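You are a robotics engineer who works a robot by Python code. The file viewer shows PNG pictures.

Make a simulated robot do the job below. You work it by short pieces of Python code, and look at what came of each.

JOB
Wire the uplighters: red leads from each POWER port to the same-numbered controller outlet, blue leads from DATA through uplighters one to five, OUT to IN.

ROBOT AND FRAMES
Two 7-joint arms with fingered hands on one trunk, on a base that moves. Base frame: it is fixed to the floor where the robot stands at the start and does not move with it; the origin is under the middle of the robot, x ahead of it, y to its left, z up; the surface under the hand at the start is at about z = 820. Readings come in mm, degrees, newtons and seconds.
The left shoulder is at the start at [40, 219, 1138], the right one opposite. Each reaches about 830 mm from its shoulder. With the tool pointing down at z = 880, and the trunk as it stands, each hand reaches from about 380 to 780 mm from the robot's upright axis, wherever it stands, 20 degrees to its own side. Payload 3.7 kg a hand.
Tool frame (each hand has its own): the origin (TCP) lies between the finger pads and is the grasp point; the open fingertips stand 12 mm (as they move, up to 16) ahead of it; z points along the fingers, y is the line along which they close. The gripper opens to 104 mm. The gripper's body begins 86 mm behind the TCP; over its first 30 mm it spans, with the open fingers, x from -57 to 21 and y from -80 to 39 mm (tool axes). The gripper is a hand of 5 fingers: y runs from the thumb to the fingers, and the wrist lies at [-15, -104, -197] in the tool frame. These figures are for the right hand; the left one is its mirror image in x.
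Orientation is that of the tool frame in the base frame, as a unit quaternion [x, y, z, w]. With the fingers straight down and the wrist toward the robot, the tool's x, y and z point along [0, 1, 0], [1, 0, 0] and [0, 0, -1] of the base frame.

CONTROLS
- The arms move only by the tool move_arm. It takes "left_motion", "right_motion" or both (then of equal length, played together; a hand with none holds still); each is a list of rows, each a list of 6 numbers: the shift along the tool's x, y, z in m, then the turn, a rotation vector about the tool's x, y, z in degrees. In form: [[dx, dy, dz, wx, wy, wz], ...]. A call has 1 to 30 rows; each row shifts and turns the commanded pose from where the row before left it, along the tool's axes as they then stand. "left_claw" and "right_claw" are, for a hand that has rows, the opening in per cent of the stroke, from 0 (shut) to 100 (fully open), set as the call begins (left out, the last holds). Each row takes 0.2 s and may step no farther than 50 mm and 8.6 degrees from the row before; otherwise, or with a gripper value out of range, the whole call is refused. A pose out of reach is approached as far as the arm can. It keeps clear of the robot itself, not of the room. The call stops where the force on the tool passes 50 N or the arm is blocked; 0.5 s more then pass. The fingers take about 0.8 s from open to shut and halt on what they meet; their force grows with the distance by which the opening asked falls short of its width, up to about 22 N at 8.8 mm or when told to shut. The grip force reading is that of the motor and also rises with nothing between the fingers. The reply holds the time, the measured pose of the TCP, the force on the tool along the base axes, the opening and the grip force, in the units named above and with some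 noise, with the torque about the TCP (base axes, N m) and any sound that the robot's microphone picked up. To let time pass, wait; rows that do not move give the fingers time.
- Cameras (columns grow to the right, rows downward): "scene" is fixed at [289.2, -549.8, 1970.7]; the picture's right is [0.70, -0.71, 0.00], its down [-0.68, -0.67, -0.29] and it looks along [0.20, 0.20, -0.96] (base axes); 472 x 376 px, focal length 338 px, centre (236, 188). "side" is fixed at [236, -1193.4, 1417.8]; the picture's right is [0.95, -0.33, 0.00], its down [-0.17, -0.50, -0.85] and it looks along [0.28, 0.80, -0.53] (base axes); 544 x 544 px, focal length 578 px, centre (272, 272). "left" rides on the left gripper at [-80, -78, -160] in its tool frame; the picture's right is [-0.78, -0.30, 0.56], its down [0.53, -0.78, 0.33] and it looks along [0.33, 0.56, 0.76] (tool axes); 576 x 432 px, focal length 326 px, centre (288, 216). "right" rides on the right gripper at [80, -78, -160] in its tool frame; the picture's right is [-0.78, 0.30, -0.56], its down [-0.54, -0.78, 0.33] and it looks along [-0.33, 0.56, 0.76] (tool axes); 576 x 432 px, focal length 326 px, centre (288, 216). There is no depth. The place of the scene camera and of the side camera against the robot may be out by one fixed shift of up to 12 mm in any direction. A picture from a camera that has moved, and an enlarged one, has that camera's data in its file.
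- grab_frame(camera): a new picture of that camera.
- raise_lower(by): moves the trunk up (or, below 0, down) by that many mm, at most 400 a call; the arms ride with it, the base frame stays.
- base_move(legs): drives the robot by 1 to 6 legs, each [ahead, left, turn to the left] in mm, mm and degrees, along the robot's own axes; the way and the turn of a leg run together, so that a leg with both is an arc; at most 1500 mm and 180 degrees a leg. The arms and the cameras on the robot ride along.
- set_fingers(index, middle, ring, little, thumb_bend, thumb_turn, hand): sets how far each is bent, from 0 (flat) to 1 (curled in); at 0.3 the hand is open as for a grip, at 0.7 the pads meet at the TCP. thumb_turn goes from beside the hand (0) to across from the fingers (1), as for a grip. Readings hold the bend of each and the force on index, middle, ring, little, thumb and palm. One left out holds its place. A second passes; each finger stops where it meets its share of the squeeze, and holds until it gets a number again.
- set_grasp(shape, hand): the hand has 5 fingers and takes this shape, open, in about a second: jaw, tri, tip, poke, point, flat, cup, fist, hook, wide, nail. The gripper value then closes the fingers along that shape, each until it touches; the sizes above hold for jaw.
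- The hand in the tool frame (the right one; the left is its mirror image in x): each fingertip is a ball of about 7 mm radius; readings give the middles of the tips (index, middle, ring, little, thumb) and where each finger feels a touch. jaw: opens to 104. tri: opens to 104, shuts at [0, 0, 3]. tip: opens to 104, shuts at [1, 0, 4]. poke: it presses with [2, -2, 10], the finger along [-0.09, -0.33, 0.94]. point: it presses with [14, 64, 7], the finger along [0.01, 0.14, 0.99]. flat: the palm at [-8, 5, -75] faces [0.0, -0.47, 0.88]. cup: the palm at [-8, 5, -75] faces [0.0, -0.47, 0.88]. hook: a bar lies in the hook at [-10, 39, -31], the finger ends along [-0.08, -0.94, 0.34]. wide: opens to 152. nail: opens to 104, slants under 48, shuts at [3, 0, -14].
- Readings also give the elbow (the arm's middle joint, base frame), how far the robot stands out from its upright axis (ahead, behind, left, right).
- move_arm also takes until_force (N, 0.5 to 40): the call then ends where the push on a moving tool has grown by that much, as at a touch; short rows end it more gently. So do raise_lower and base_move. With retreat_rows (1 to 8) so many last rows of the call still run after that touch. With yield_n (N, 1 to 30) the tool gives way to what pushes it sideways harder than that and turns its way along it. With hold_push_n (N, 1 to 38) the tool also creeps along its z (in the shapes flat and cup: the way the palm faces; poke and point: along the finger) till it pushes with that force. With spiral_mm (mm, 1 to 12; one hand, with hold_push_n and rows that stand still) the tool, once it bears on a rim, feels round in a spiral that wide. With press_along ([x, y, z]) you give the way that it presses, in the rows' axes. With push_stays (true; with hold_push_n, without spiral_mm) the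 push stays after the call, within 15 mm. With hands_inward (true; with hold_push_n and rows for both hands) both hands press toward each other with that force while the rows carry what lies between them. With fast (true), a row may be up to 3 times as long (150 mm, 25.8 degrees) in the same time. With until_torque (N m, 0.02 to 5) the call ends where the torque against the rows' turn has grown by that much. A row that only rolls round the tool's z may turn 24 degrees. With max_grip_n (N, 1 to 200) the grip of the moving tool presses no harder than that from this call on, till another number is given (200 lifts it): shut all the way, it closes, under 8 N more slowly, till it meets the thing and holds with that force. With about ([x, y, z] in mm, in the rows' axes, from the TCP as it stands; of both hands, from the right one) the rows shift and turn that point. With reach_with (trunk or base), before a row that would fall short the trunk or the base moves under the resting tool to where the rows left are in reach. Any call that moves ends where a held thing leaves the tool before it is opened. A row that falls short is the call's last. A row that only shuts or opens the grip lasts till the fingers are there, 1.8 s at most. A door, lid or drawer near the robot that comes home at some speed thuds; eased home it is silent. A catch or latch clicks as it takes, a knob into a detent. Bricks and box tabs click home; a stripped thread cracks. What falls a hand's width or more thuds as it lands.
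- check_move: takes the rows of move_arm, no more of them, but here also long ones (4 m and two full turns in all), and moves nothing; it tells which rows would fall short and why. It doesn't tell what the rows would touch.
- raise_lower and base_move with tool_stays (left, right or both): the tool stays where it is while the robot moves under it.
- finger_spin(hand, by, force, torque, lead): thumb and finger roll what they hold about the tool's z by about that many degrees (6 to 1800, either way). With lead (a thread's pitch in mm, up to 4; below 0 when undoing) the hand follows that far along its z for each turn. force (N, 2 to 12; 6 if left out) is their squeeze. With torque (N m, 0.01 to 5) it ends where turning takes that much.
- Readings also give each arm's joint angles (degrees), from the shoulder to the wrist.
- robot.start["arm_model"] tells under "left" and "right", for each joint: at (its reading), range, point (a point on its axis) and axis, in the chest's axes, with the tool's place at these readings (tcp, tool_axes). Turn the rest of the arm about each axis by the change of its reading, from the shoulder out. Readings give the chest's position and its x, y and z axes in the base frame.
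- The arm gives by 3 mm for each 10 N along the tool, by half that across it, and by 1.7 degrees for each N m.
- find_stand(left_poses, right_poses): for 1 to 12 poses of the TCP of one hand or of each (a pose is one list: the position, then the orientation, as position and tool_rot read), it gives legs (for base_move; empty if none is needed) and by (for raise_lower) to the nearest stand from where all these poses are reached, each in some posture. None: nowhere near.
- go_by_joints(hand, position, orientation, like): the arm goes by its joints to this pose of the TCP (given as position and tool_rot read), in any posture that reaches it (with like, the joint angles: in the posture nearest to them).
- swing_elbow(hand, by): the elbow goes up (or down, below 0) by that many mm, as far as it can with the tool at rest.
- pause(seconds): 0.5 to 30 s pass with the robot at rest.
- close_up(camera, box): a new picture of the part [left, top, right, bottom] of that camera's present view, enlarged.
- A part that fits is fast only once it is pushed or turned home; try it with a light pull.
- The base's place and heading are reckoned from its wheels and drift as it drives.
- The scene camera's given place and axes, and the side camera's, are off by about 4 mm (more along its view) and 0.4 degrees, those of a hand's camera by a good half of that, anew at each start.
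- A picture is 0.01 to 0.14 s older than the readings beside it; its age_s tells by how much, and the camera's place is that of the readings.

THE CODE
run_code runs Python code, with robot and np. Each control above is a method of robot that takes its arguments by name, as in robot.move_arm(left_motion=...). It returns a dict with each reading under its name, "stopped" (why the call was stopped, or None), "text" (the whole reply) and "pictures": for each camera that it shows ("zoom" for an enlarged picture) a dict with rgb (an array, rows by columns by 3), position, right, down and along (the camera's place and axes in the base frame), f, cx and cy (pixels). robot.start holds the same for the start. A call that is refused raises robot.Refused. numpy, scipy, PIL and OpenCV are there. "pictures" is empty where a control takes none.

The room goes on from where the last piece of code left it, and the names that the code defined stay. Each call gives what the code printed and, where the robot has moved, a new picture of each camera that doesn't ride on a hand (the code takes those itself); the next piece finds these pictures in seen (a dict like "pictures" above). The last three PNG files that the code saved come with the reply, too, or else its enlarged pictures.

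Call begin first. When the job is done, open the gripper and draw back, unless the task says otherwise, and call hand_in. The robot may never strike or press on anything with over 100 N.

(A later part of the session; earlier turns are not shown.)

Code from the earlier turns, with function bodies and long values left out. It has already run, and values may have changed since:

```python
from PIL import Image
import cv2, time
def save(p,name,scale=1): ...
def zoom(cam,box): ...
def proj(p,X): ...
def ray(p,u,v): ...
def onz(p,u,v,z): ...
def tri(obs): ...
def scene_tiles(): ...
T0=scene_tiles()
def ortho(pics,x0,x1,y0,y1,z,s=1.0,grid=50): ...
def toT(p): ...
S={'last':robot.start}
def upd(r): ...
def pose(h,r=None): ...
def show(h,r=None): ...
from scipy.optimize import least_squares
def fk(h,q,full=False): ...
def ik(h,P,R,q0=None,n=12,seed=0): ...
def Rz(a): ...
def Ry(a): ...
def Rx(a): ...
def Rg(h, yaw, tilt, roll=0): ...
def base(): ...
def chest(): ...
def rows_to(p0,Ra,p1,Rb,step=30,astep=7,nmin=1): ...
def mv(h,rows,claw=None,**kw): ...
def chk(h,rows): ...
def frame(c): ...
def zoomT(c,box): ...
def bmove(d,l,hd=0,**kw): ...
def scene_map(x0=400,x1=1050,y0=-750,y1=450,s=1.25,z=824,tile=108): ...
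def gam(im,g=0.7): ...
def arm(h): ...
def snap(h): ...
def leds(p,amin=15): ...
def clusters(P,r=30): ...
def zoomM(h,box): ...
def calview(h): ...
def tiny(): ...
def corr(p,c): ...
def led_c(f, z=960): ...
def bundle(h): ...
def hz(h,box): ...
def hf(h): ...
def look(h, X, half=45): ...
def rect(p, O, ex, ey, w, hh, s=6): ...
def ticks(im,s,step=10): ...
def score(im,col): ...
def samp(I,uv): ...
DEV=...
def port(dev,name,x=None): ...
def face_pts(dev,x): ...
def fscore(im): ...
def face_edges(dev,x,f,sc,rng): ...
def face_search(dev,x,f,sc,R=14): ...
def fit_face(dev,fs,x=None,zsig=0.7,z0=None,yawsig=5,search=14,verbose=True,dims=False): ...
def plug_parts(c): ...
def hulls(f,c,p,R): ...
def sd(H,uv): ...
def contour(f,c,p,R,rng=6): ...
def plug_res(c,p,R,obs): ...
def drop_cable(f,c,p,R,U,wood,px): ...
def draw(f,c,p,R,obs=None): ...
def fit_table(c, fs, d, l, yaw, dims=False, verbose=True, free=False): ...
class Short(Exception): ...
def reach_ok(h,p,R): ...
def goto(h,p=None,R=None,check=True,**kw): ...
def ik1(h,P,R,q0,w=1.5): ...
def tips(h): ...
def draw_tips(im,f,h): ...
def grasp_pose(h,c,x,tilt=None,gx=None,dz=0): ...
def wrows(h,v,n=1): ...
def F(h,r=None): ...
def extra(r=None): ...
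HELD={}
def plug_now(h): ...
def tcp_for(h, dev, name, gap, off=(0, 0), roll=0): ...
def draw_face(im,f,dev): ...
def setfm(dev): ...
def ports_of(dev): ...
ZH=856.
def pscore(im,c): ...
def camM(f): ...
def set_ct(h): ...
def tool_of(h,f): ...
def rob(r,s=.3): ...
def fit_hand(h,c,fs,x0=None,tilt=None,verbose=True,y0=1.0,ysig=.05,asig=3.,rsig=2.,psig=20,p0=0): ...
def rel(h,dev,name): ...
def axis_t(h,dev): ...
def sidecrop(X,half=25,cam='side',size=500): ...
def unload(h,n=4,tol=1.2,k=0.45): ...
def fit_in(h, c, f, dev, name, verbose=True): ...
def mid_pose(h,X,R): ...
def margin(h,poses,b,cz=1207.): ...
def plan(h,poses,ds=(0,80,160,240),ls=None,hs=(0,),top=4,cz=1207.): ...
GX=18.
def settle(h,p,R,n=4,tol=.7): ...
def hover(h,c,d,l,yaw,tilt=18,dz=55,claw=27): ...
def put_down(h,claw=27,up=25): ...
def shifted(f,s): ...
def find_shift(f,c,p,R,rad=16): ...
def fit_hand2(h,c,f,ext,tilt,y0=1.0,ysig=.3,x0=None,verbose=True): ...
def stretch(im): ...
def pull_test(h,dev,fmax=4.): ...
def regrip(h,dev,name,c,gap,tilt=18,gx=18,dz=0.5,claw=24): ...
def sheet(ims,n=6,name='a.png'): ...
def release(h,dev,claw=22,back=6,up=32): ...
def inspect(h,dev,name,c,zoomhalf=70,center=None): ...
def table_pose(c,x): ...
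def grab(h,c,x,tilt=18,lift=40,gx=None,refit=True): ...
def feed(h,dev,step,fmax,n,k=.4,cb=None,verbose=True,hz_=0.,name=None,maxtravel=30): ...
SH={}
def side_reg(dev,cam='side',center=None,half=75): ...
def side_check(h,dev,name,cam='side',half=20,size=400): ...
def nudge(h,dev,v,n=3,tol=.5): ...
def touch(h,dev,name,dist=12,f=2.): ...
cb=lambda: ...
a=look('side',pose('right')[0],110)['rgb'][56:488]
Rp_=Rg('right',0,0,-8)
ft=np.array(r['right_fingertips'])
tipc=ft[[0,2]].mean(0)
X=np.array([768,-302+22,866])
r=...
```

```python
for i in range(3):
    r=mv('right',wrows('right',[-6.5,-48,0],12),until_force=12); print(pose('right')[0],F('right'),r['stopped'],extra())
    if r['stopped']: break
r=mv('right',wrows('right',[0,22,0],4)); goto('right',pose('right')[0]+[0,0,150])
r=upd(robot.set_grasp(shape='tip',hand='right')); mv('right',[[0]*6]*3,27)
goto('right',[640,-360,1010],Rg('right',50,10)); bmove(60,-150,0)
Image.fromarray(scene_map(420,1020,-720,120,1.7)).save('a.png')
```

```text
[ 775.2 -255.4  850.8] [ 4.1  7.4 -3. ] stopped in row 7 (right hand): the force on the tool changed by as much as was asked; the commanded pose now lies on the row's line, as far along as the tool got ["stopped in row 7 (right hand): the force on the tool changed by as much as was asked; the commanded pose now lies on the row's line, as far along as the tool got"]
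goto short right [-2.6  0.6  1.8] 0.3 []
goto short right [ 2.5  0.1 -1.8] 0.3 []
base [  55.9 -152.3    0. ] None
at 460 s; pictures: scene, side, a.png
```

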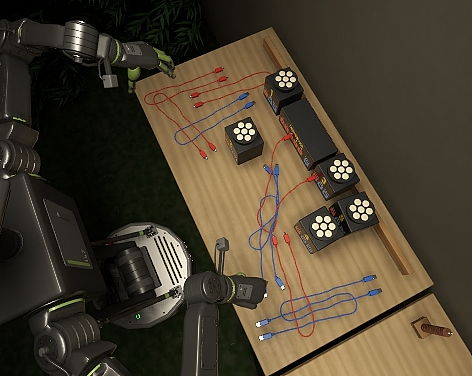

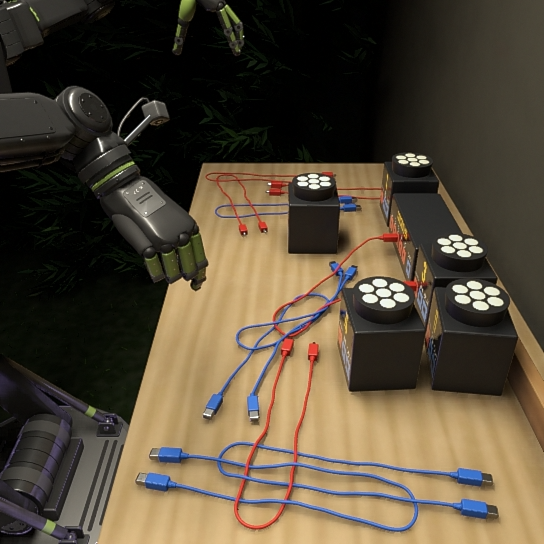

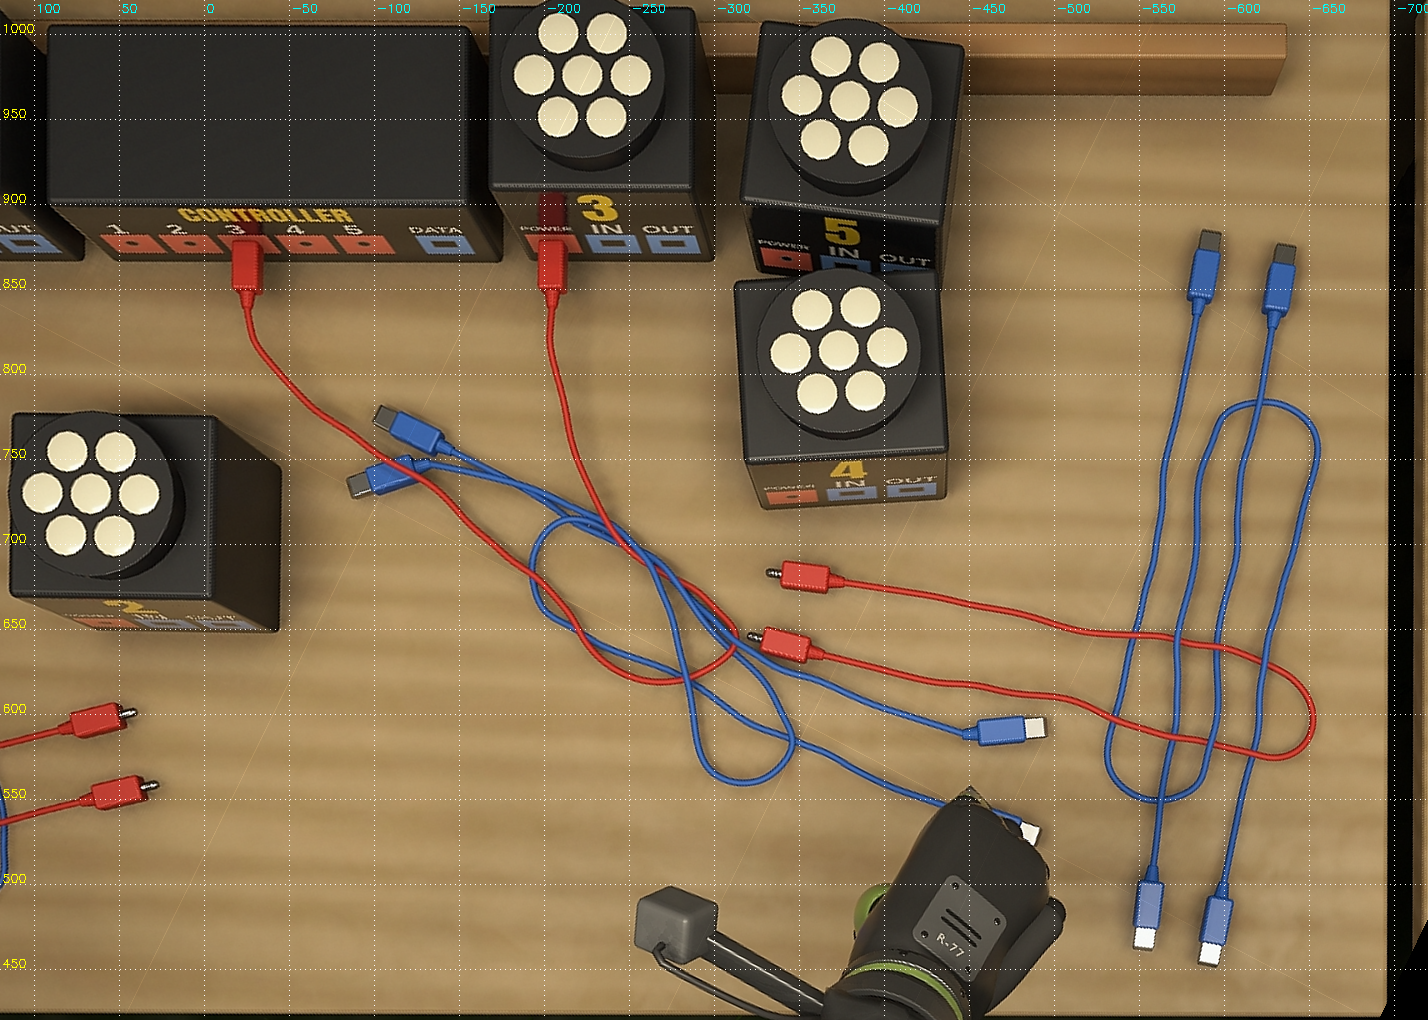

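```python
def lamp_from(pics,near):
    best=None
    for f in pics:
        l=leds(f,30)
        if len(l)<7: continue
        P=np.array([onz(f,u,v,960) for u,v,_ in l]); 
        for c in P:
            m=np.linalg.norm(P-c,axis=1)<30
            if m.sum()==7 and np.linalg.norm(c[:2]-near[:2])<70:
                c0=P[m].mean(0); Q=P[m]-c0; Q=Q[np.linalg.norm(Q,axis=1)>10]
                yaw=np.degrees(np.angle(np.exp(6j*(np.arctan2(Q[:,1],Q[:,0])-np.pi/2)).mean())/6); best=np.r_[c0[:2],yaw]
    return best
T0T=[toT(p) for p in T0]
HOME={k:lamp_from(T0T,np.array(v)) for k,v in {'1':(913,125),'2':(697,10),'3':(913,-247),'4':(771,-349),'5':(900,-385)}.items()}
print(HOME)
def lamp(k,near=None):
    near=np.array(HOME[k][:2] if near is None else near,float); r=lamp_from([look('scene',[near[0],near[1],960],130)],near); return r
print('4 now',lamp('4'))
OFF=np.array([-3.5,-7.5])
c=lamp('4'); bmove(200,-130,0)
Rp_=Rg('right',0,0,-8); goto('right',[770,-270,1010],Rp_)
r=upd(robot.set_grasp(shape='jaw',hand='right')); r=upd(robot.set_fingers(index=.19,middle=.3,ring=.2,little=.6,thumb_bend=.95,hand='right')); r=upd(robot.pause(seconds=1.5)); ft=np.array(r['right_fingertips']); tipc=ft[[0,2]].mean(0); print((ft-tipc)@Rp_.T)
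X=np.array([c[0]+OFF[0]+3,c[1]+OFF[1]+55+25,866]); r=goto('right',X-Rp_@tipc+[0,0,110],Rp_); r=goto('right',X-Rp_@tipc,Rp_,step=6,until_force=4); assert not r['stopped']
r=mv('right',wrows('right',[0,-30,0],30),until_force=4); show('right')
for i in range(5):
    r=mv('right',wrows('right',[-4.5,-26.5,0],8)); print(pose('right')[0],F('right'),r['stopped'],extra())
    if r['stopped'] or np.linalg.norm(F('right'))>22: break
```

```text
{'1': array([913.8, 122.9,  -0.1]), '2': None, '3': array([ 912.8, -247.4,   -0.2]), '4': array([ 771. , -349.3,   -0.2]), '5': array([ 900.2, -385.2,   -7.1])}
4 now [ 771.1 -379.6    3.4]
base [ 199.8 -133.5   -0.3] None
[[ 18.3   0.7  -1.3]
 [ -0.3  11.1  -9.4]
 [-18.3  -0.7   1.3]
 [-33.   50.8   0.5]
 [ 14.4  49.4   6.8]]
right t 477.9 p [ 777.5 -251.3  852.3] F [-0.7  2.1 -0.6] w 35.6 g 1.6 ff [3.0, 0.1, 0.0, 0.0, 0.0, 0.0] stop stopped in row 20 (right hand): the force on the tool changed by as much as was asked; the commanded pose now lies on the row's line, as far along as the tool got
[ 774.9 -273.3  852.9] [-0.5 10.7 -1.5] None []
[ 771.4 -298.9  853.1] [ 2.6 14.2  0.3] None []
[ 762.4 -327.3  851.9] [-6.8 13.   2.3] None []
[ 760.3 -354.6  851.7] [-0.1 11.8  0. ] None []
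[ 752.3 -379.5  851.1] [-5.9 13.3  2.6] None []
at 488 s; pictures: scene, side, 1014_zoom.png, 1016_zoom.png
```

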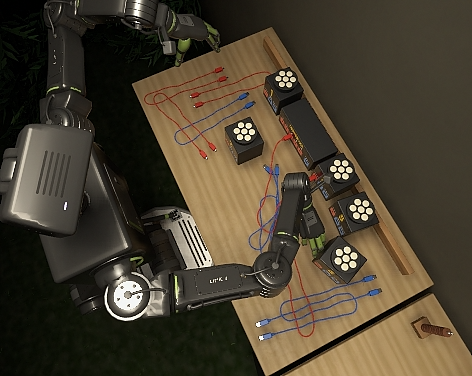

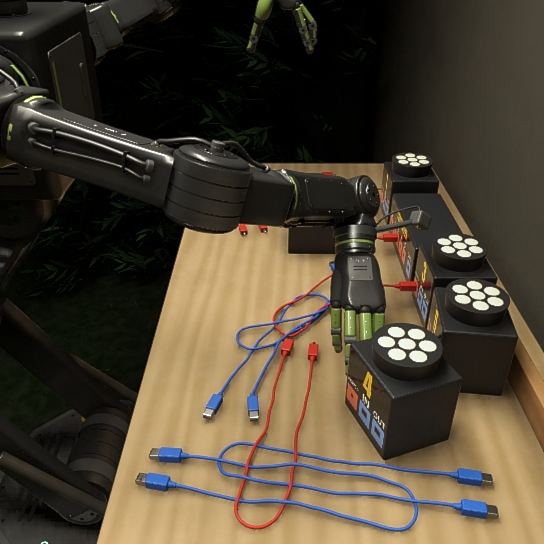

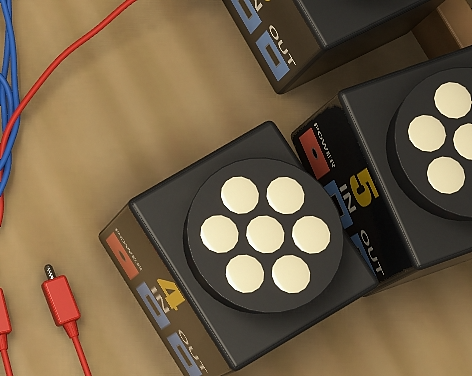

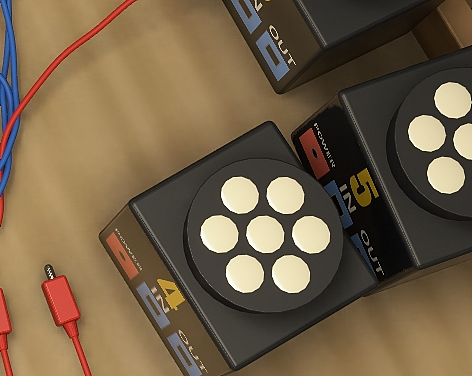

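```python
r=mv('right',wrows('right',[0,25,0],4)); goto('right',pose('right')[0]+[0,0,155])
r=upd(robot.set_grasp(shape='wide',hand='right')); r=mv('right',[[0]*6]*3,claw=100)
print(lamp('4',(770,-500)))
HOME['2']=lamp('2',(697,10)) if 0 else lamp_from([look('scene',[697,10,960],130)],np.array([697,10.])); print(HOME['2'])
Image.fromarray(scene_map(600,1020,-720,-280,2)).save('a.png')
```

```text
goto short right [-0.8 -2.3  2. ] 0.0 []
[ 782.  -492.1   21.3]
[696.8   8.3  -0.9]
at 493 s; pictures: scene, side, a.png
```

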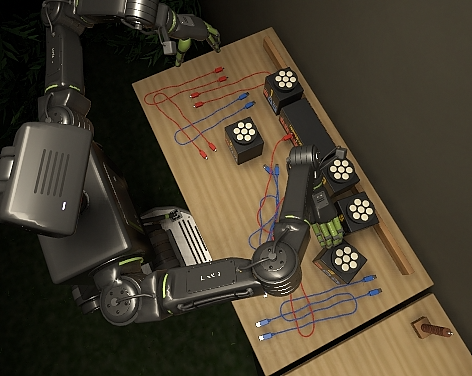

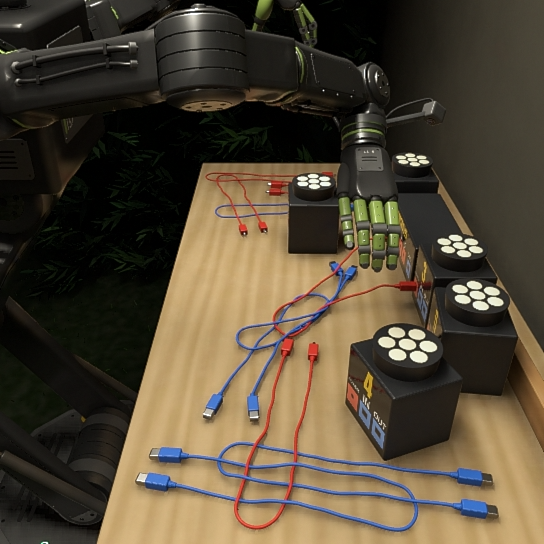

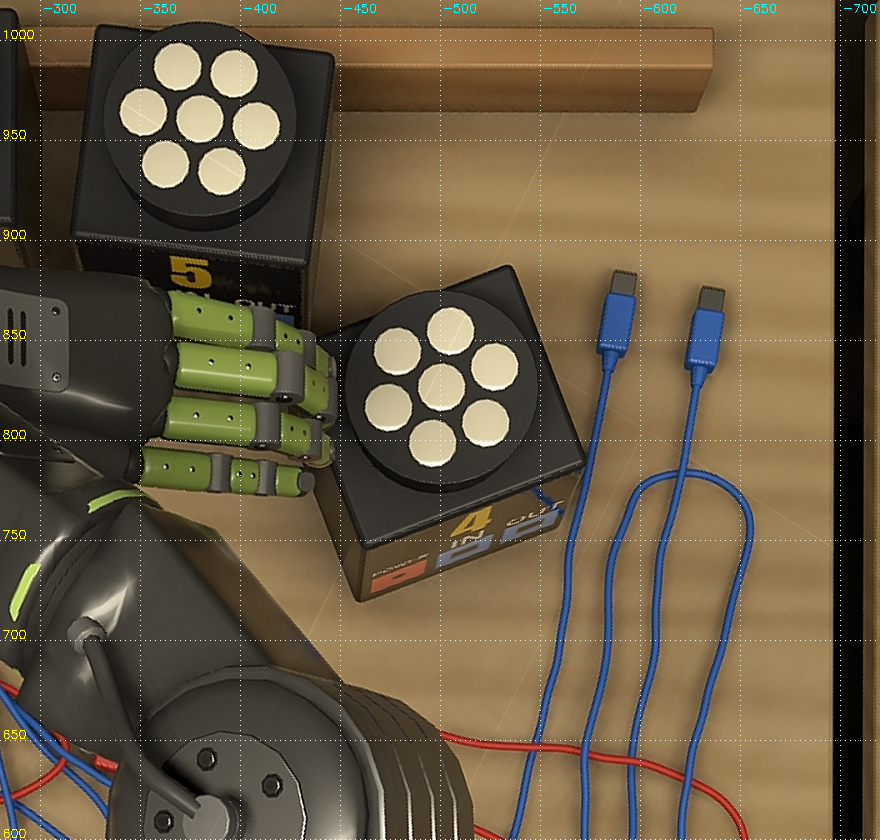

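```python
def grip_lamp(h,c,z=914):
    Rh=Rg(h,c[2],0); X=np.r_[c[:2]+OFF,0]+Rz(c[2])@[8,0,0]
    goto(h,[X[0],X[1],995],Rh,claw=100); r=goto(h,[X[0],X[1],z],Rh,step=5,until_force=4)
    if r['stopped']: mv(h,wrows(h,[0,0,3]))
    r=mv(h,[[0]*6]*10,claw=0)
    for i in range(4):
        f=F(h)-[0,0,-4]
        if np.linalg.norm(f)<2: break
        r=mv(h,wrows(h,np.clip(f*.5,-5,5),1)+[[0]*6]*2)
    print('gripped',pose(h)[0],F(h),r[h+'_gripper_width'],r[h+'_finger forces'])
def drag(h,v,dyaw=0,n=None):
    p0,Ra=pose(h); v=np.array([v[0],v[1],0.]); n=n or int(max(1,np.ceil(np.linalg.norm(v)/20),np.ceil(abs(dyaw)/6)))
    for i in range(n):
        p,R=pose(h); f=F(h); dz=np.clip((f[2]+4)*.25,-1.5,1.5)
        r=mv(h,rows_to(p,R,p+v/n+[0,0,dz],Rz(dyaw/n)@R,4,1.2)+[[0]*6]*2); print(pose(h)[0],F(h),r[h+'_gripper_width'],r[h+'_finger forces'],extra() or '')
        if r['stopped'] or np.linalg.norm(F(h))>24 or r[h+'_gripper_width']<98: return False
    return True
def drop_lamp(h):
    unload(h,n=3,tol=2.5); mv(h,[[0]*6]*7,claw=100); mv(h,wrows(h,[0,0,90],6),until_force=8)
c=np.array([782,-492.1,21.3]); grip_lamp('right',c)
print(drag('right',[-30,-28],-21.3))
Image.fromarray(np.hstack([look('side',pose('right')[0]-[0,0,30],130)['rgb'][56:488],hf('right')['rgb']])).save('a.png')
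```

```text
gripped [ 791.2 -505.1  916.6] [-0.9 -1.7 -3.8] 110.5 [19.9, 3.3, 4.0, 0.0, 26.6, 0.0]
[ 785.9 -508.5  918.7] [ 8.7  1.5 -2.2] 110.0 [18.4, 3.1, 3.3, 0.0, 25.1, 0.0] 
[ 779.6 -514.7  920.9] [ 9.2  3.7 -0.4] 111.0 [16.8, 2.8, 2.5, 0.0, 24.8, 0.1] 
[ 772.5 -520.1  922.8] [9.2 6.1 1. ] 111.2 [15.8, 2.9, 2.0, 0.0, 25.3, 0.0] 
[ 767.1 -525.   925.5] [10.3  9.   4.5] 110.4 [15.3, 2.5, 1.6, 0.0, 27.7, 0.0] 
True
at 511 s; pictures: scene, side, a.png
```

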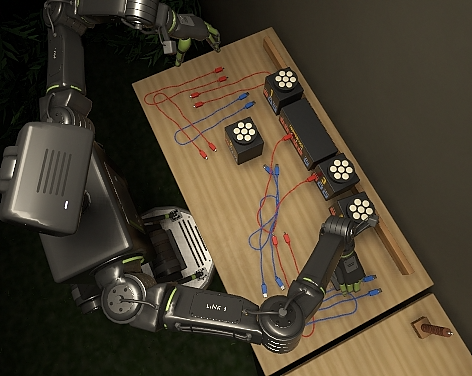

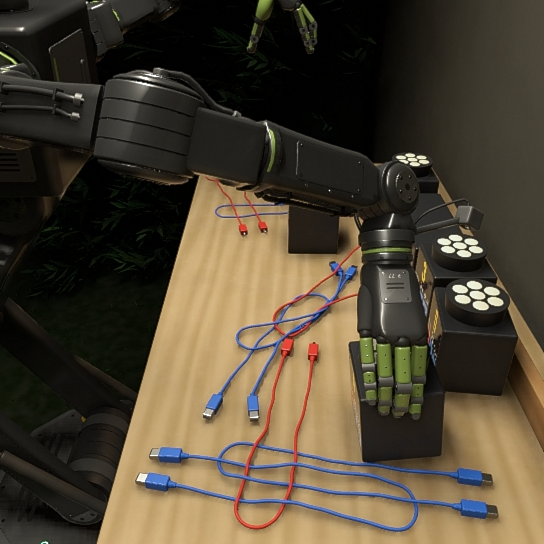

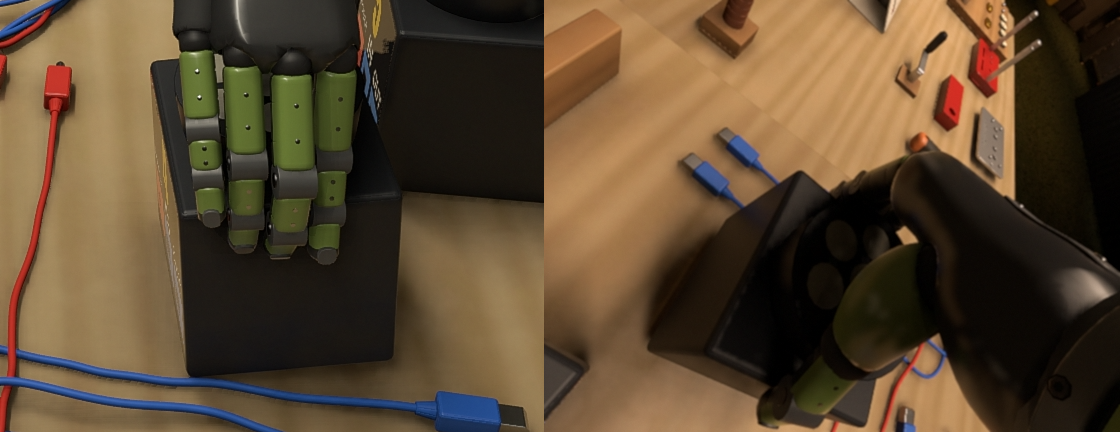

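```python
for i in range(9):
    f=F('right')-[0,0,3]
    if np.linalg.norm(f)<2.5: break
    r=mv('right',wrows('right',np.clip(f*.45,-4,4),2)+[[0]*6]*2); print(pose('right')[0],F('right'),extra() or '')
a=look('side',pose('right')[0]-[0,0,50],110)['rgb'][56:488]
r=mv('right',[[0]*6]*7,claw=100); print(extra()); r=mv('right',wrows('right',[0,0,90],6),until_force=8)
goto('right',[650,-400,1010]); c=lamp('4',(760,-515)); print(c)
Image.fromarray(np.hstack([a,look('side',[760,-515,870],110)['rgb'][56:488]])).save('a.png')
```

```text
[ 768.2 -525.7  924.7] [9.5 4.4 1.7] 
[ 770.9 -523.7  923.8] [9.6 1.  1.3] 
[ 774.8 -523.7  922.8] [8.9 0.2 0.8] 
[ 780.7 -524.4  920.7] [ 8.7  0.  -0.8] 
[ 779.9 -524.7  920. ] [3.6 1.  3.2] 
[ 782.6 -524.8  919.2] [0.4 0.3 2.9] 
[]
goto short right [-1.3 -0.8 -4. ] 0.0 []
[ 777.6 -507.3    0.5]
at 525 s; pictures: scene, side, a.png
```

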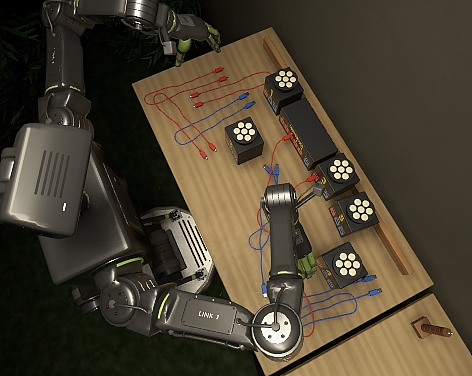

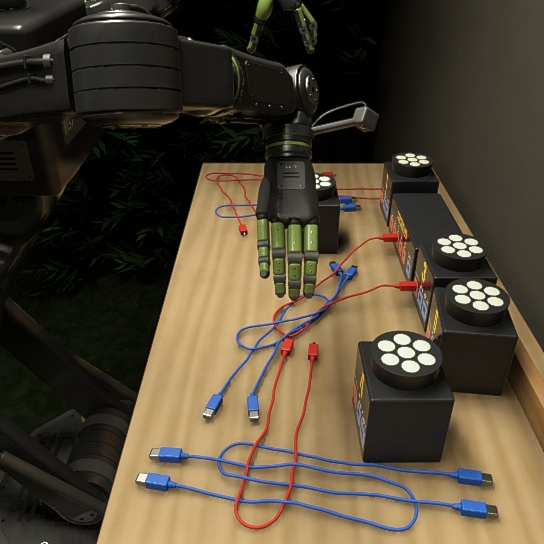

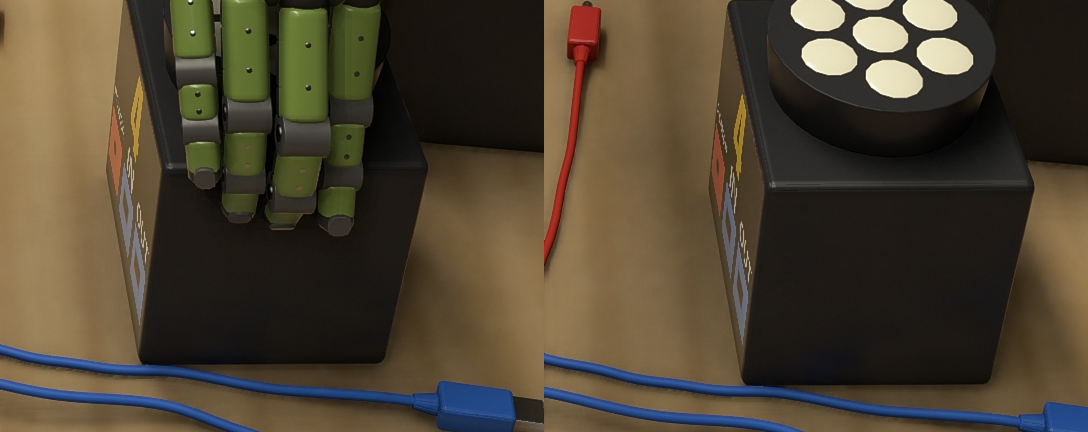

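```python
r=upd(robot.set_grasp(shape='tip',hand='right')); mv('right',[[0]*6]*3,27)
print([margin('right',[grasp_pose('right','r',[680,-360,83],18),([825,-350,858],Rg('right',-7,18)),([740,-340,890],Rg('right',20,18))],b) for b in [(200,-170,0),(220,-140,0),(200,-133,0)]])
bmove(215,-160,0)
goto('right',[670,-350,990],Rg('right',83,18))
x,im=hover('right','r',679,-361,83,tilt=18,dz=60); arm('right')
Image.fromarray(np.hstack([im,hf('right')['rgb'],look('side',[700,-400,880],120)['rgb'][56:488]])).save('a.png')
```

```text
[[13.369719426022357, 26.00772225621735, 27.543954212435835], [13.67331261412528, 25.68560434627537, 26.82471702880882], [18.00985102516435, 27.321776229429233, 28.682572167830983]]
base [ 218.9 -157.    -0.6] None
plug r [678.45, -349.91, 80.65, 0.01, 0.0, 0.0] n 95 mad 0.48
right q [  92.2   62.1 -120.6  120.3 -147.4   42.5  -79.7] elbow [ 417.4 -650.8 1205.7] chest [ 220.5 -158.3 1207. ]
at 534 s; pictures: scene, side, a.png
```

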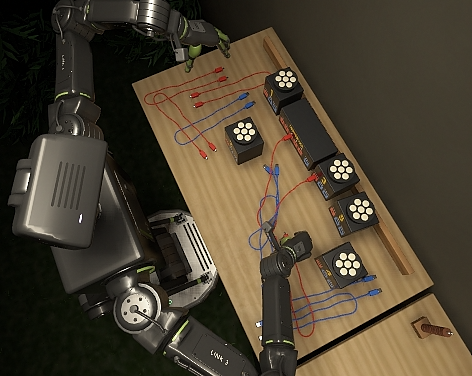

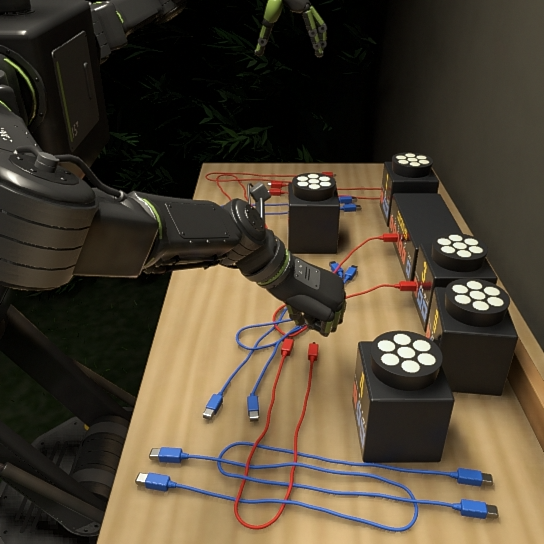

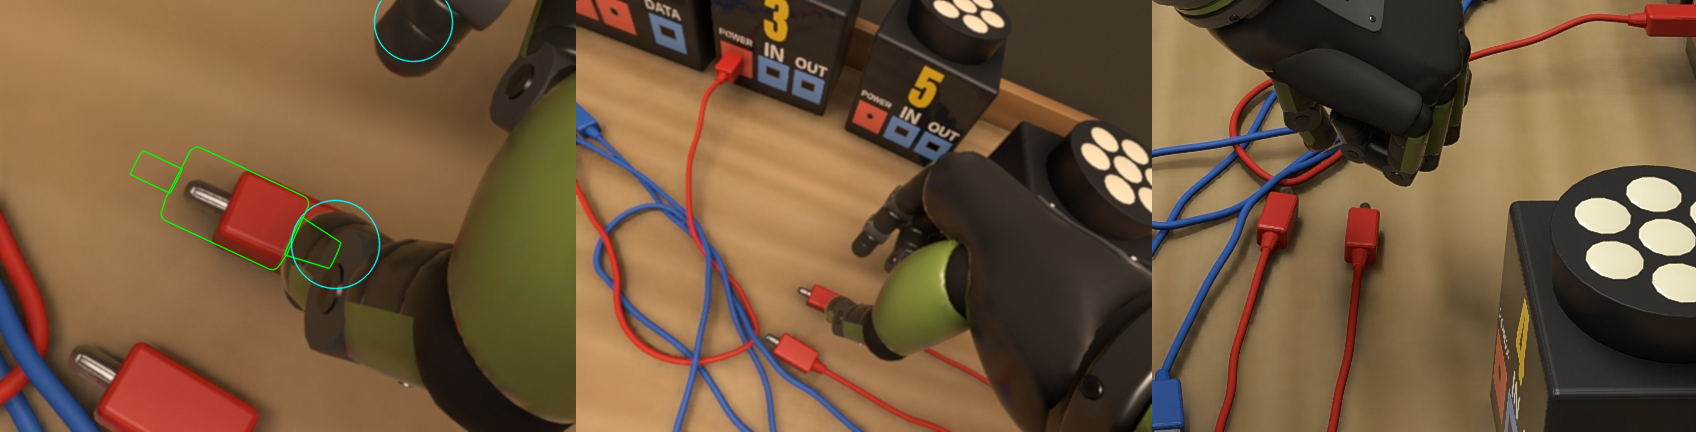

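```python
def hover(h,c,d,l,yaw,tilt=18,dz=26,claw=27,back=6):
    x=np.array([d,l,yaw]); p,R=grasp_pose(h,c,x,tilt,dz=dz); p=p-Rz(yaw)[:,0]*back
    z0=pose(h)[0][2]
    if z0>p[2]+25 or np.linalg.norm(pose(h)[0]-p)>40: goto(h,[p[0],p[1],max(p[2]+20,min(z0,p[2]+150))],R,claw=claw)
    r=goto(h,p,R,step=8,claw=claw,until_force=5)
    if r['stopped']: raise Exception('hover touched something')
    f=look(h,[d,l,830],55); x,(pp,RR)=fit_table(c,[f],d,l,yaw); S['px']=x
    return x,draw(f,c,pp,RR)
x,im=hover('right','r',678,-361,82)
im2=grab('right','r',x)
Image.fromarray(gam(np.hstack([im,im2]),.8)).save('a.png')
```

```text
plug r [677.21, -361.75, 82.64, 0.04, 0.0, 0.0] n 145 mad 0.26
plug r [676.63, -362.03, 82.08, 1.5, 0.0, 0.0] n 145 mad 0.21
F [-0.1 -0.1  0.9] mid [ 675.1 -366.5  829. ] err [-0.9 -0.1]
zg 828.9 width 11.4 11.4 grip 10.0 9.8 []
held [18.7, 1.0, -5.8, 1.2, -0.7, 6.1] n 139 mad 0.14
at 546 s; pictures: scene, side, a.png
```

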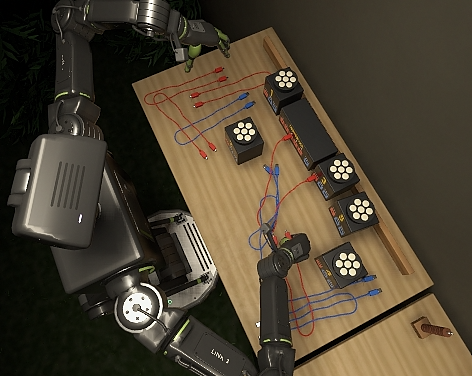

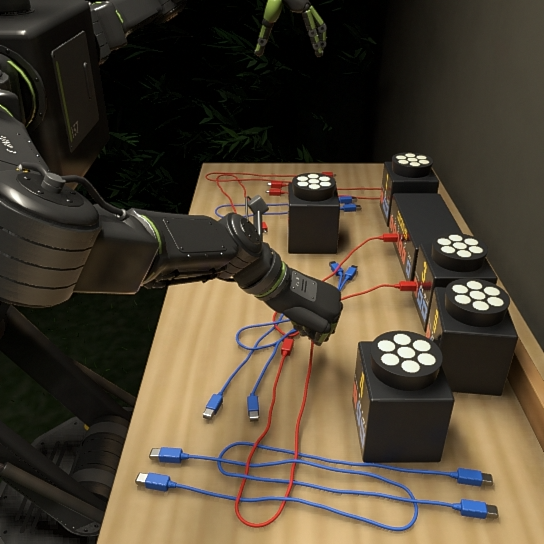

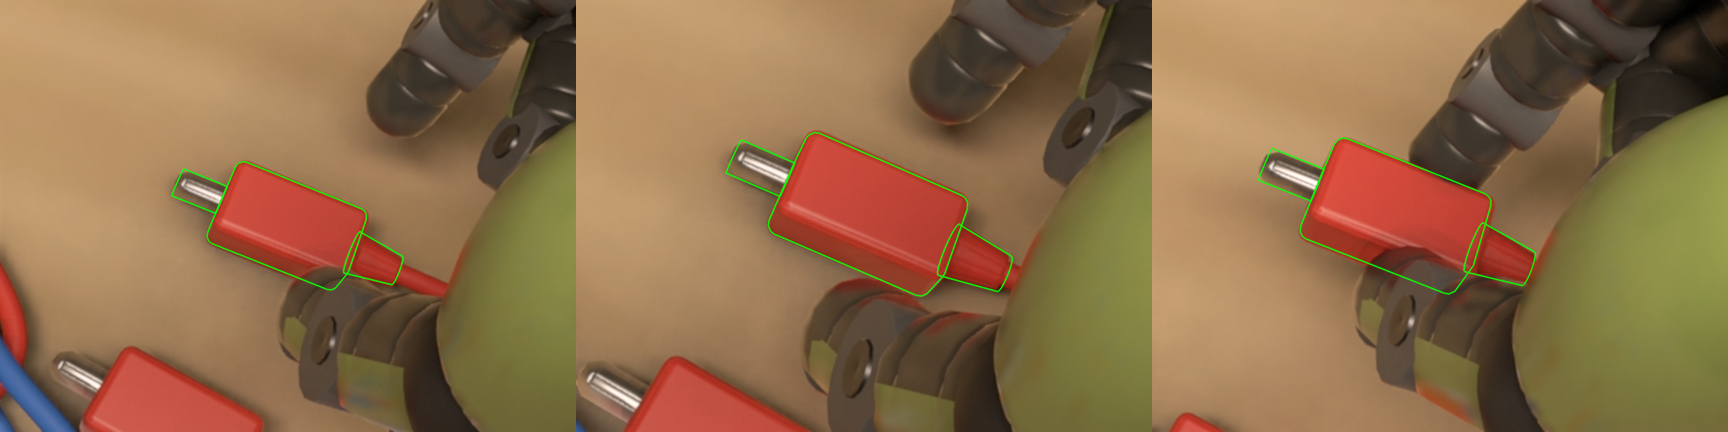

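```python
def fit_held(h,c,tilt,ext=True,x0=None,verbose=True,cams=('side',)):
    sg=1 if h=='right' else -1
    f=look(h,pose(h)[0],45)
    pT,RTool=tool_of(h,f); Rn=RTool@Rg(h,0,tilt).T; mid=pT+RTool@np.array([0,0,3.6])
    def P(x):
        R=Rn@Rz(x[3])@Ry(-x[4])@Rx(x[5]); return mid+R@np.array([x[0],x[1],x[2]]),R
    x=np.array([GX,2*sg,-1.5,0,0,0.]) if x0 is None else np.array(x0,float); p0=x[4]
    for rng in (6,4,2.5):
        p,R=P(x); o0=drop_cable(f,c,p,R,*contour(f,c,p,R,rng))
        s=least_squares(lambda y:np.r_[rob(plug_res(c,*P(y),[o0])),(y[1]-2*sg)/3,y[3]/4,y[5]/4,(y[2]+1.5)/.1,(y[4]-p0)/2],x,max_nfev=25); x=s.x
    E=[sidecrop(P(x)[0]-P(x)[1][:,0]*10,40,cam) for cam in cams] if ext else []
    if E:
        x=np.r_[x,np.concatenate([find_shift(e,c,*P(x)) for e in E])]
        for rng in (4,3,2):
            p,R=P(x); o0=drop_cable(f,c,p,R,*contour(f,c,p,R,rng)); oe=[]
            for i,e in enumerate(E):
                g=shifted(e,x[6+2*i:8+2*i]); oe.append(drop_cable(g,c,p,R,*contour(g,c,p,R,rng))[1:])
            def res(y):
                obs=[o0]+[(shifted(e,y[6+2*i:8+2*i]),)+oe[i] for i,e in enumerate(E)]
                return np.r_[rob(plug_res(c,*P(y),obs)),(y[1]-2*sg)/3,y[3]/10,y[5]/6,(y[2]+1.5)/.1,y[4]/20]
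            s=least_squares(res,x,max_nfev=25); x=s.x
    p,R=P(x); HELD[h]=dict(c=c,x=x[:6],p=RTool.T@(p-pT),R=RTool.T@R,tilt=tilt,sh=x[6:8] if E else None)
    if verbose: print('held',np.round(x,1).tolist(),'n',len(s.fun),'mad',np.median(np.abs(s.fun)).round(2))
    return np.hstack([draw(f,c,p,R)[:,40:472]]+[cv2.resize(draw(shifted(e,x[6+2*i:8+2*i]),c,p,R),(432,432)) for i,e in enumerate(E)])
def see_face(h,dev,center=None,half=70,search=14):
    g=look(h,DEV[dev][:3] if center is None else center,half); DEV[dev]=fit_face(dev,[g],zsig=1,z0=ZH,search=search); return draw_face(g['rgb'].copy(),g,dev)
def side_off(h,dev,cam='side'):
    # offset (left, up) along the hand camera's line of sight that the side camera asks for
    if HELD[h].get('sh') is None: return np.zeros(2)
    dv=HELD[h]['sh'][1]-SH[cam][1]; f=frame(cam); up=-np.array(f['down']); sg=1 if h=='right' else -1
    u=np.array([0,.42*sg,.9]) if h=='right' else np.array([0,0,1.]); o=-dv*u/(up@Rz(DEV[dev][3])@u); print('side asks',o[1:]); return o[1:]
DEV['5']=np.array([850,-387,856,-7.5])
goto('right',[700,-345,890],Rg('right',40,18)); goto('right',[735,-335,885],Rg('right',15,18)); i1=see_face('right','5')
goto('right',[765,-343,880],Rg('right',-7,18)); i2=fit_held('right','r',18); i3=side_reg('5',half=60); off=side_off('right','5')
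p,R=tcp_for('right','5','P',9,off=off,roll=HELD['right']['x'][5]*.5); print(settle('right',p,R)); i4=side_check('right','5','P',size=432)
Image.fromarray(np.vstack([np.hstack([gam(i2,.8),i4]),np.hstack([i1,cv2.resize(i3,(432,432)),np.zeros((432,288,3),np.uint8)])])).save('a.png')
```

```text
goto short right [-1.4  2.1 -1.8] 0.4 []
face 5 [850.03, -386.17, 855.96, -7.3] n 86 mad 0.03
held [19.0, 3.5, -1.5, 5.1, 2.0, 6.0, 0.7, 4.8] n 289 mad 0.14
reg side 5 [1.2 6.7] n 21 mad 0.19
side asks [0.8 1.7]
[ 0.1 -0.6 -0.5]
at 554 s; pictures: scene, side, a.png
```

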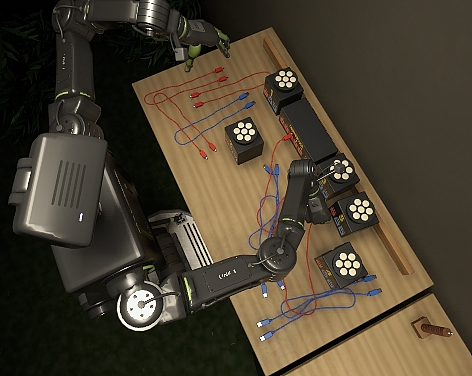

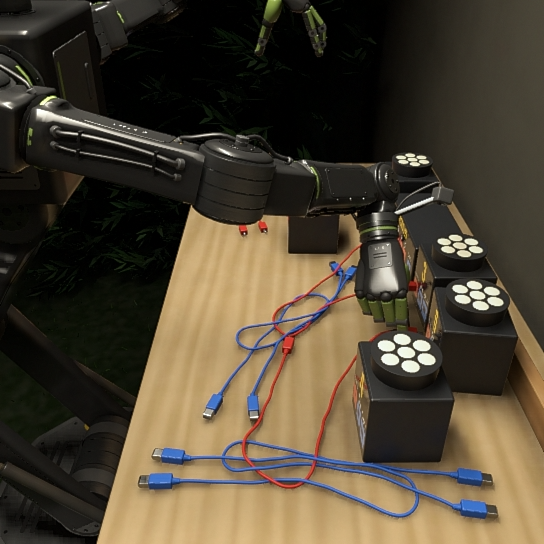

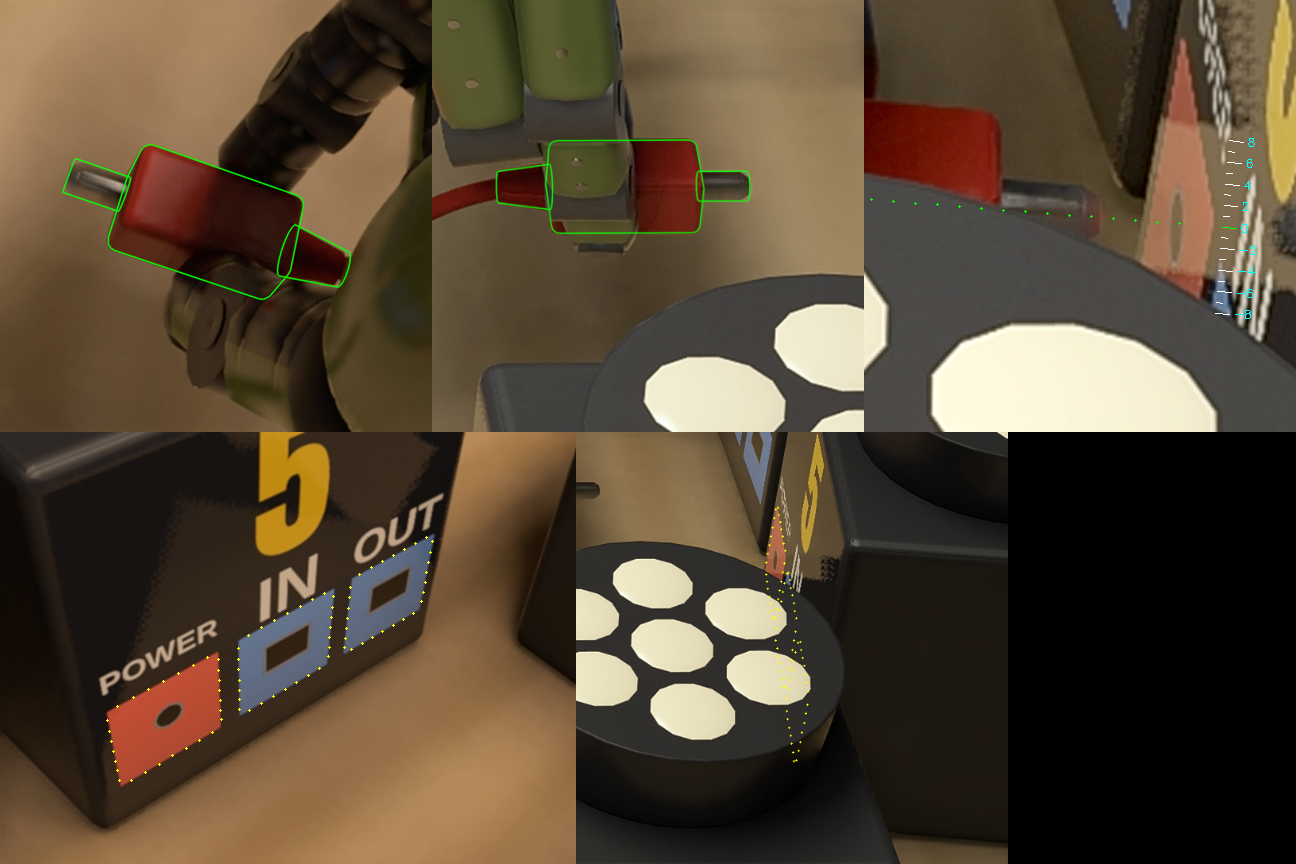

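```python
nudge('right','5',[0,-.3,-.6]); touch('right','5','P',16); i1=side_check('right','5','P',size=432); i2=look('right',pose('right')[0]+[15,0,0],40)['rgb']
Image.fromarray(np.hstack([i1,gam(i2)])).save('a.png')
```

```text
touch True rel [-1.1 -0.4 -0.2] F [ 0.3  0.3 -0.3] 10.2
at 562 s; pictures: scene, side, a.png
```

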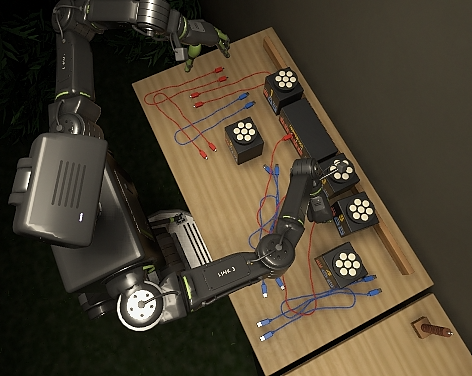

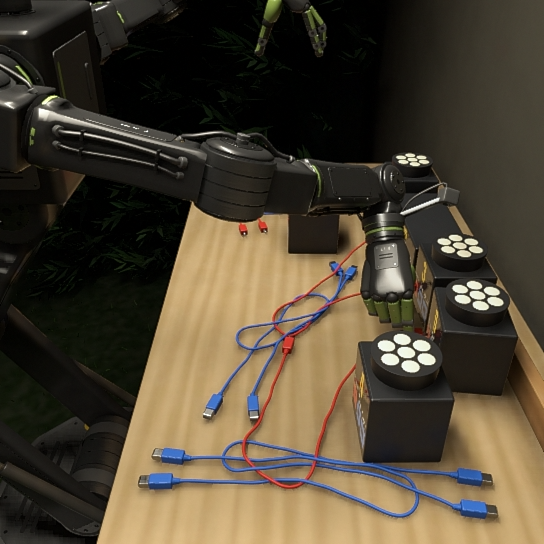

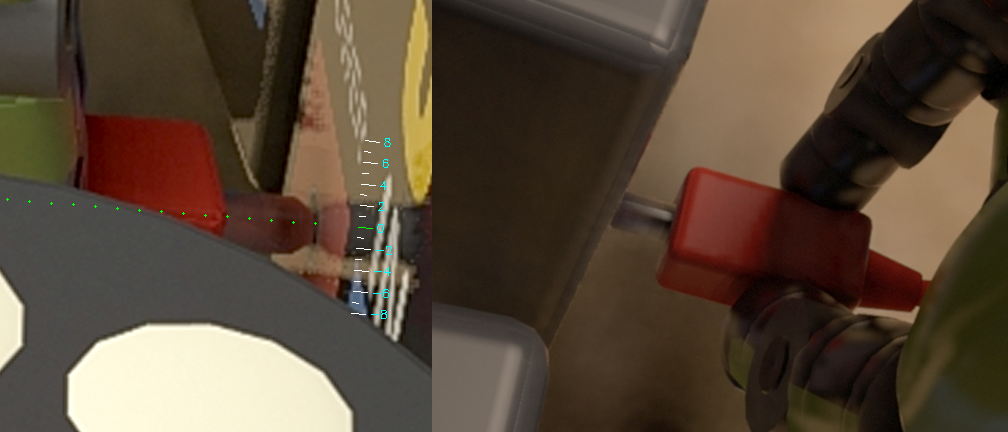

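```python
ims=[]; cb=lambda: ims.append(np.vstack([side_check('right','5','P',size=200),gam(cv2.resize(look('right',pose('right')[0]+[15,0,0],30)['rgb'][:,72:504],(200,200)))]))
log=feed('right','5',1.0,4.5,10,cb=cb,hz_=1,name='P'); sheet(ims,8)
```

```text
0 [1.1 0.8 0.5] F [-1.3 -0.  -0.5] w 12.9 9.9 
1 [ 0.8  1.5 -0.3] F [-1.7 -0.2 -0.4] w 11.6 9.7 
2 [ 2.9  2.3 -0.4] F [-1.   0.4  0.3] w 10.2 21.7 
3 [ 3.5  0.3 -0. ] F [-0.9  1.5  0.4] w 11.4 21.7 
4 [ 3.6  0.1 -0.1] F [-2.2  1.5  0.3] w 11.1 21.8 
5 [ 3.4  0.5 -0.1] F [-3.1  1.2  0.6] w 10.8 22.0 
6 [1.6 1.5 0.2] F [-4.6  1.3  0.4] w 10.7 21.9
at 569 s; pictures: scene, side, a.png
```

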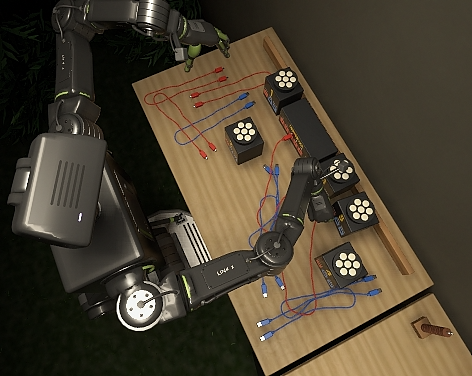

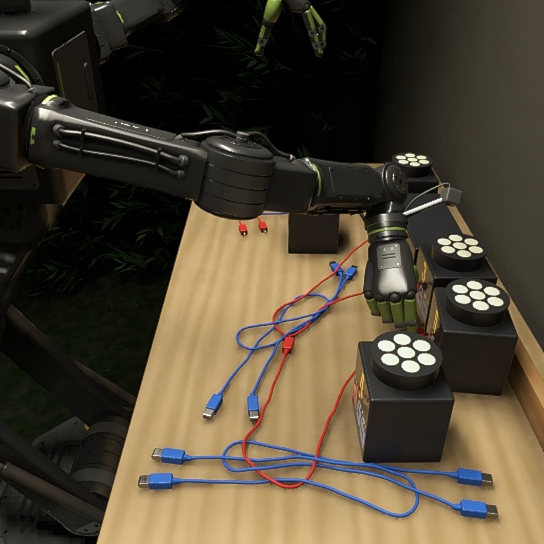

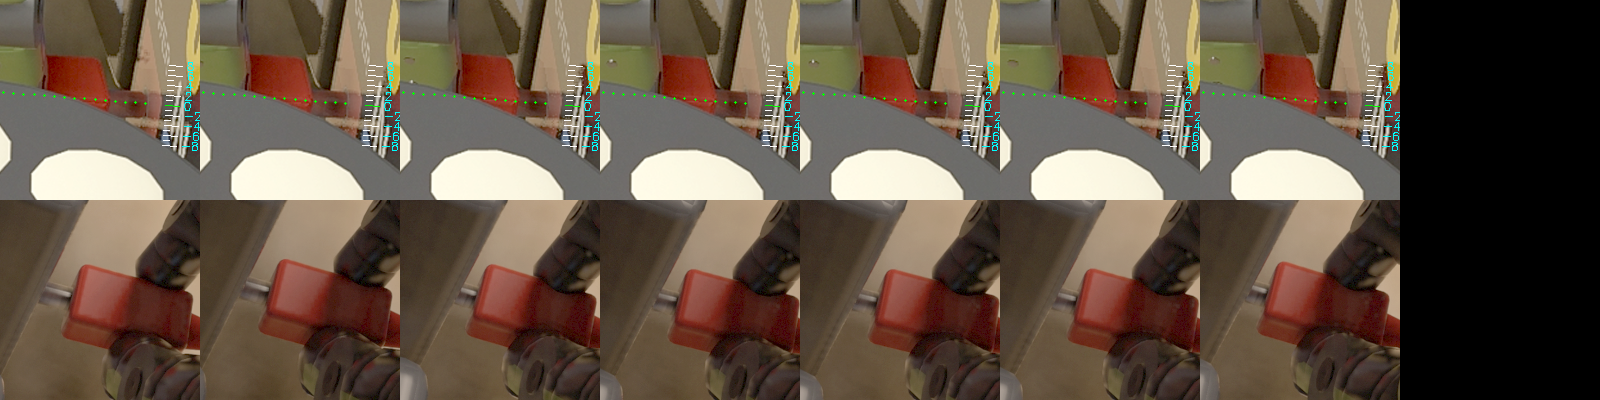

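```python
def feed(h,dev,step,fmax,n,k=.6,cb=None,verbose=True,hz_=0.,name=None,maxtravel=30,tol=.9,fend=12.):
    Rp=Rz(DEV[dev][3]); log=[]; f=Rp.T@F(h); p0=pose(h)[0]; S['snap']=False; after=0
    for i in range(n):
        e=f[1:]-np.array([0,-f[0]*hz_/25]); lat=np.clip(e*k,-1.5,1.5); s=step if np.abs(e).max()<tol else step*0.2
        r=mv(h,wrows(h,Rp@np.r_[s,lat],1)+[[0]*6]*3); f=Rp.T@F(h); dp=Rp.T@(pose(h)[0]-p0) if name is None else rel(h,dev,name); log.append(np.r_[dp,f])
        ex=extra(); 
        if any('snap' in t or 'click' in t for t in ex): S['snap']=True
        if verbose: print(i,dp,'F',f,r[h+'_grip_force'],ex or '')
        if cb: cb()
        after+=S['snap']
        if -f[0]*np.sign(step)>(fend if after>2 else fmax) or r['stopped'] or abs((Rp.T@(pose(h)[0]-p0))[0])>maxtravel: break
    return np.array(log)
ims=[]; log=feed('right','5',1.3,14,30,cb=cb,hz_=1,name='P'); sheet(ims[::2]+ims[-1:],8)
```

```text
0 [3.  2.1 0.3] F [-4.7  1.3  0.3] 22.1 
1 [3.3 3.9 1.2] F [-5.7  1.1  0.8] 21.8 
2 [3.4 4.1 1.1] F [-6.1  0.7  0.8] 22.2 
3 [3.7 4.3 0.8] F [-7.6  0.7  0.9] 21.9 
4 [3.9 4.7 0.4] F [-8.8  0.4  0.3] 21.7 
5 [5.  4.4 0.4] F [-11.4   0.3   0.9] 21.9 
6 [6.4 4.6 0.9] F [-12.7   0.4   0.8] 21.9 
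7 [6.2 5.9 0.6] F [-14.2   0.    1.3] 22.1
at 576 s; pictures: scene, side, a.png
```

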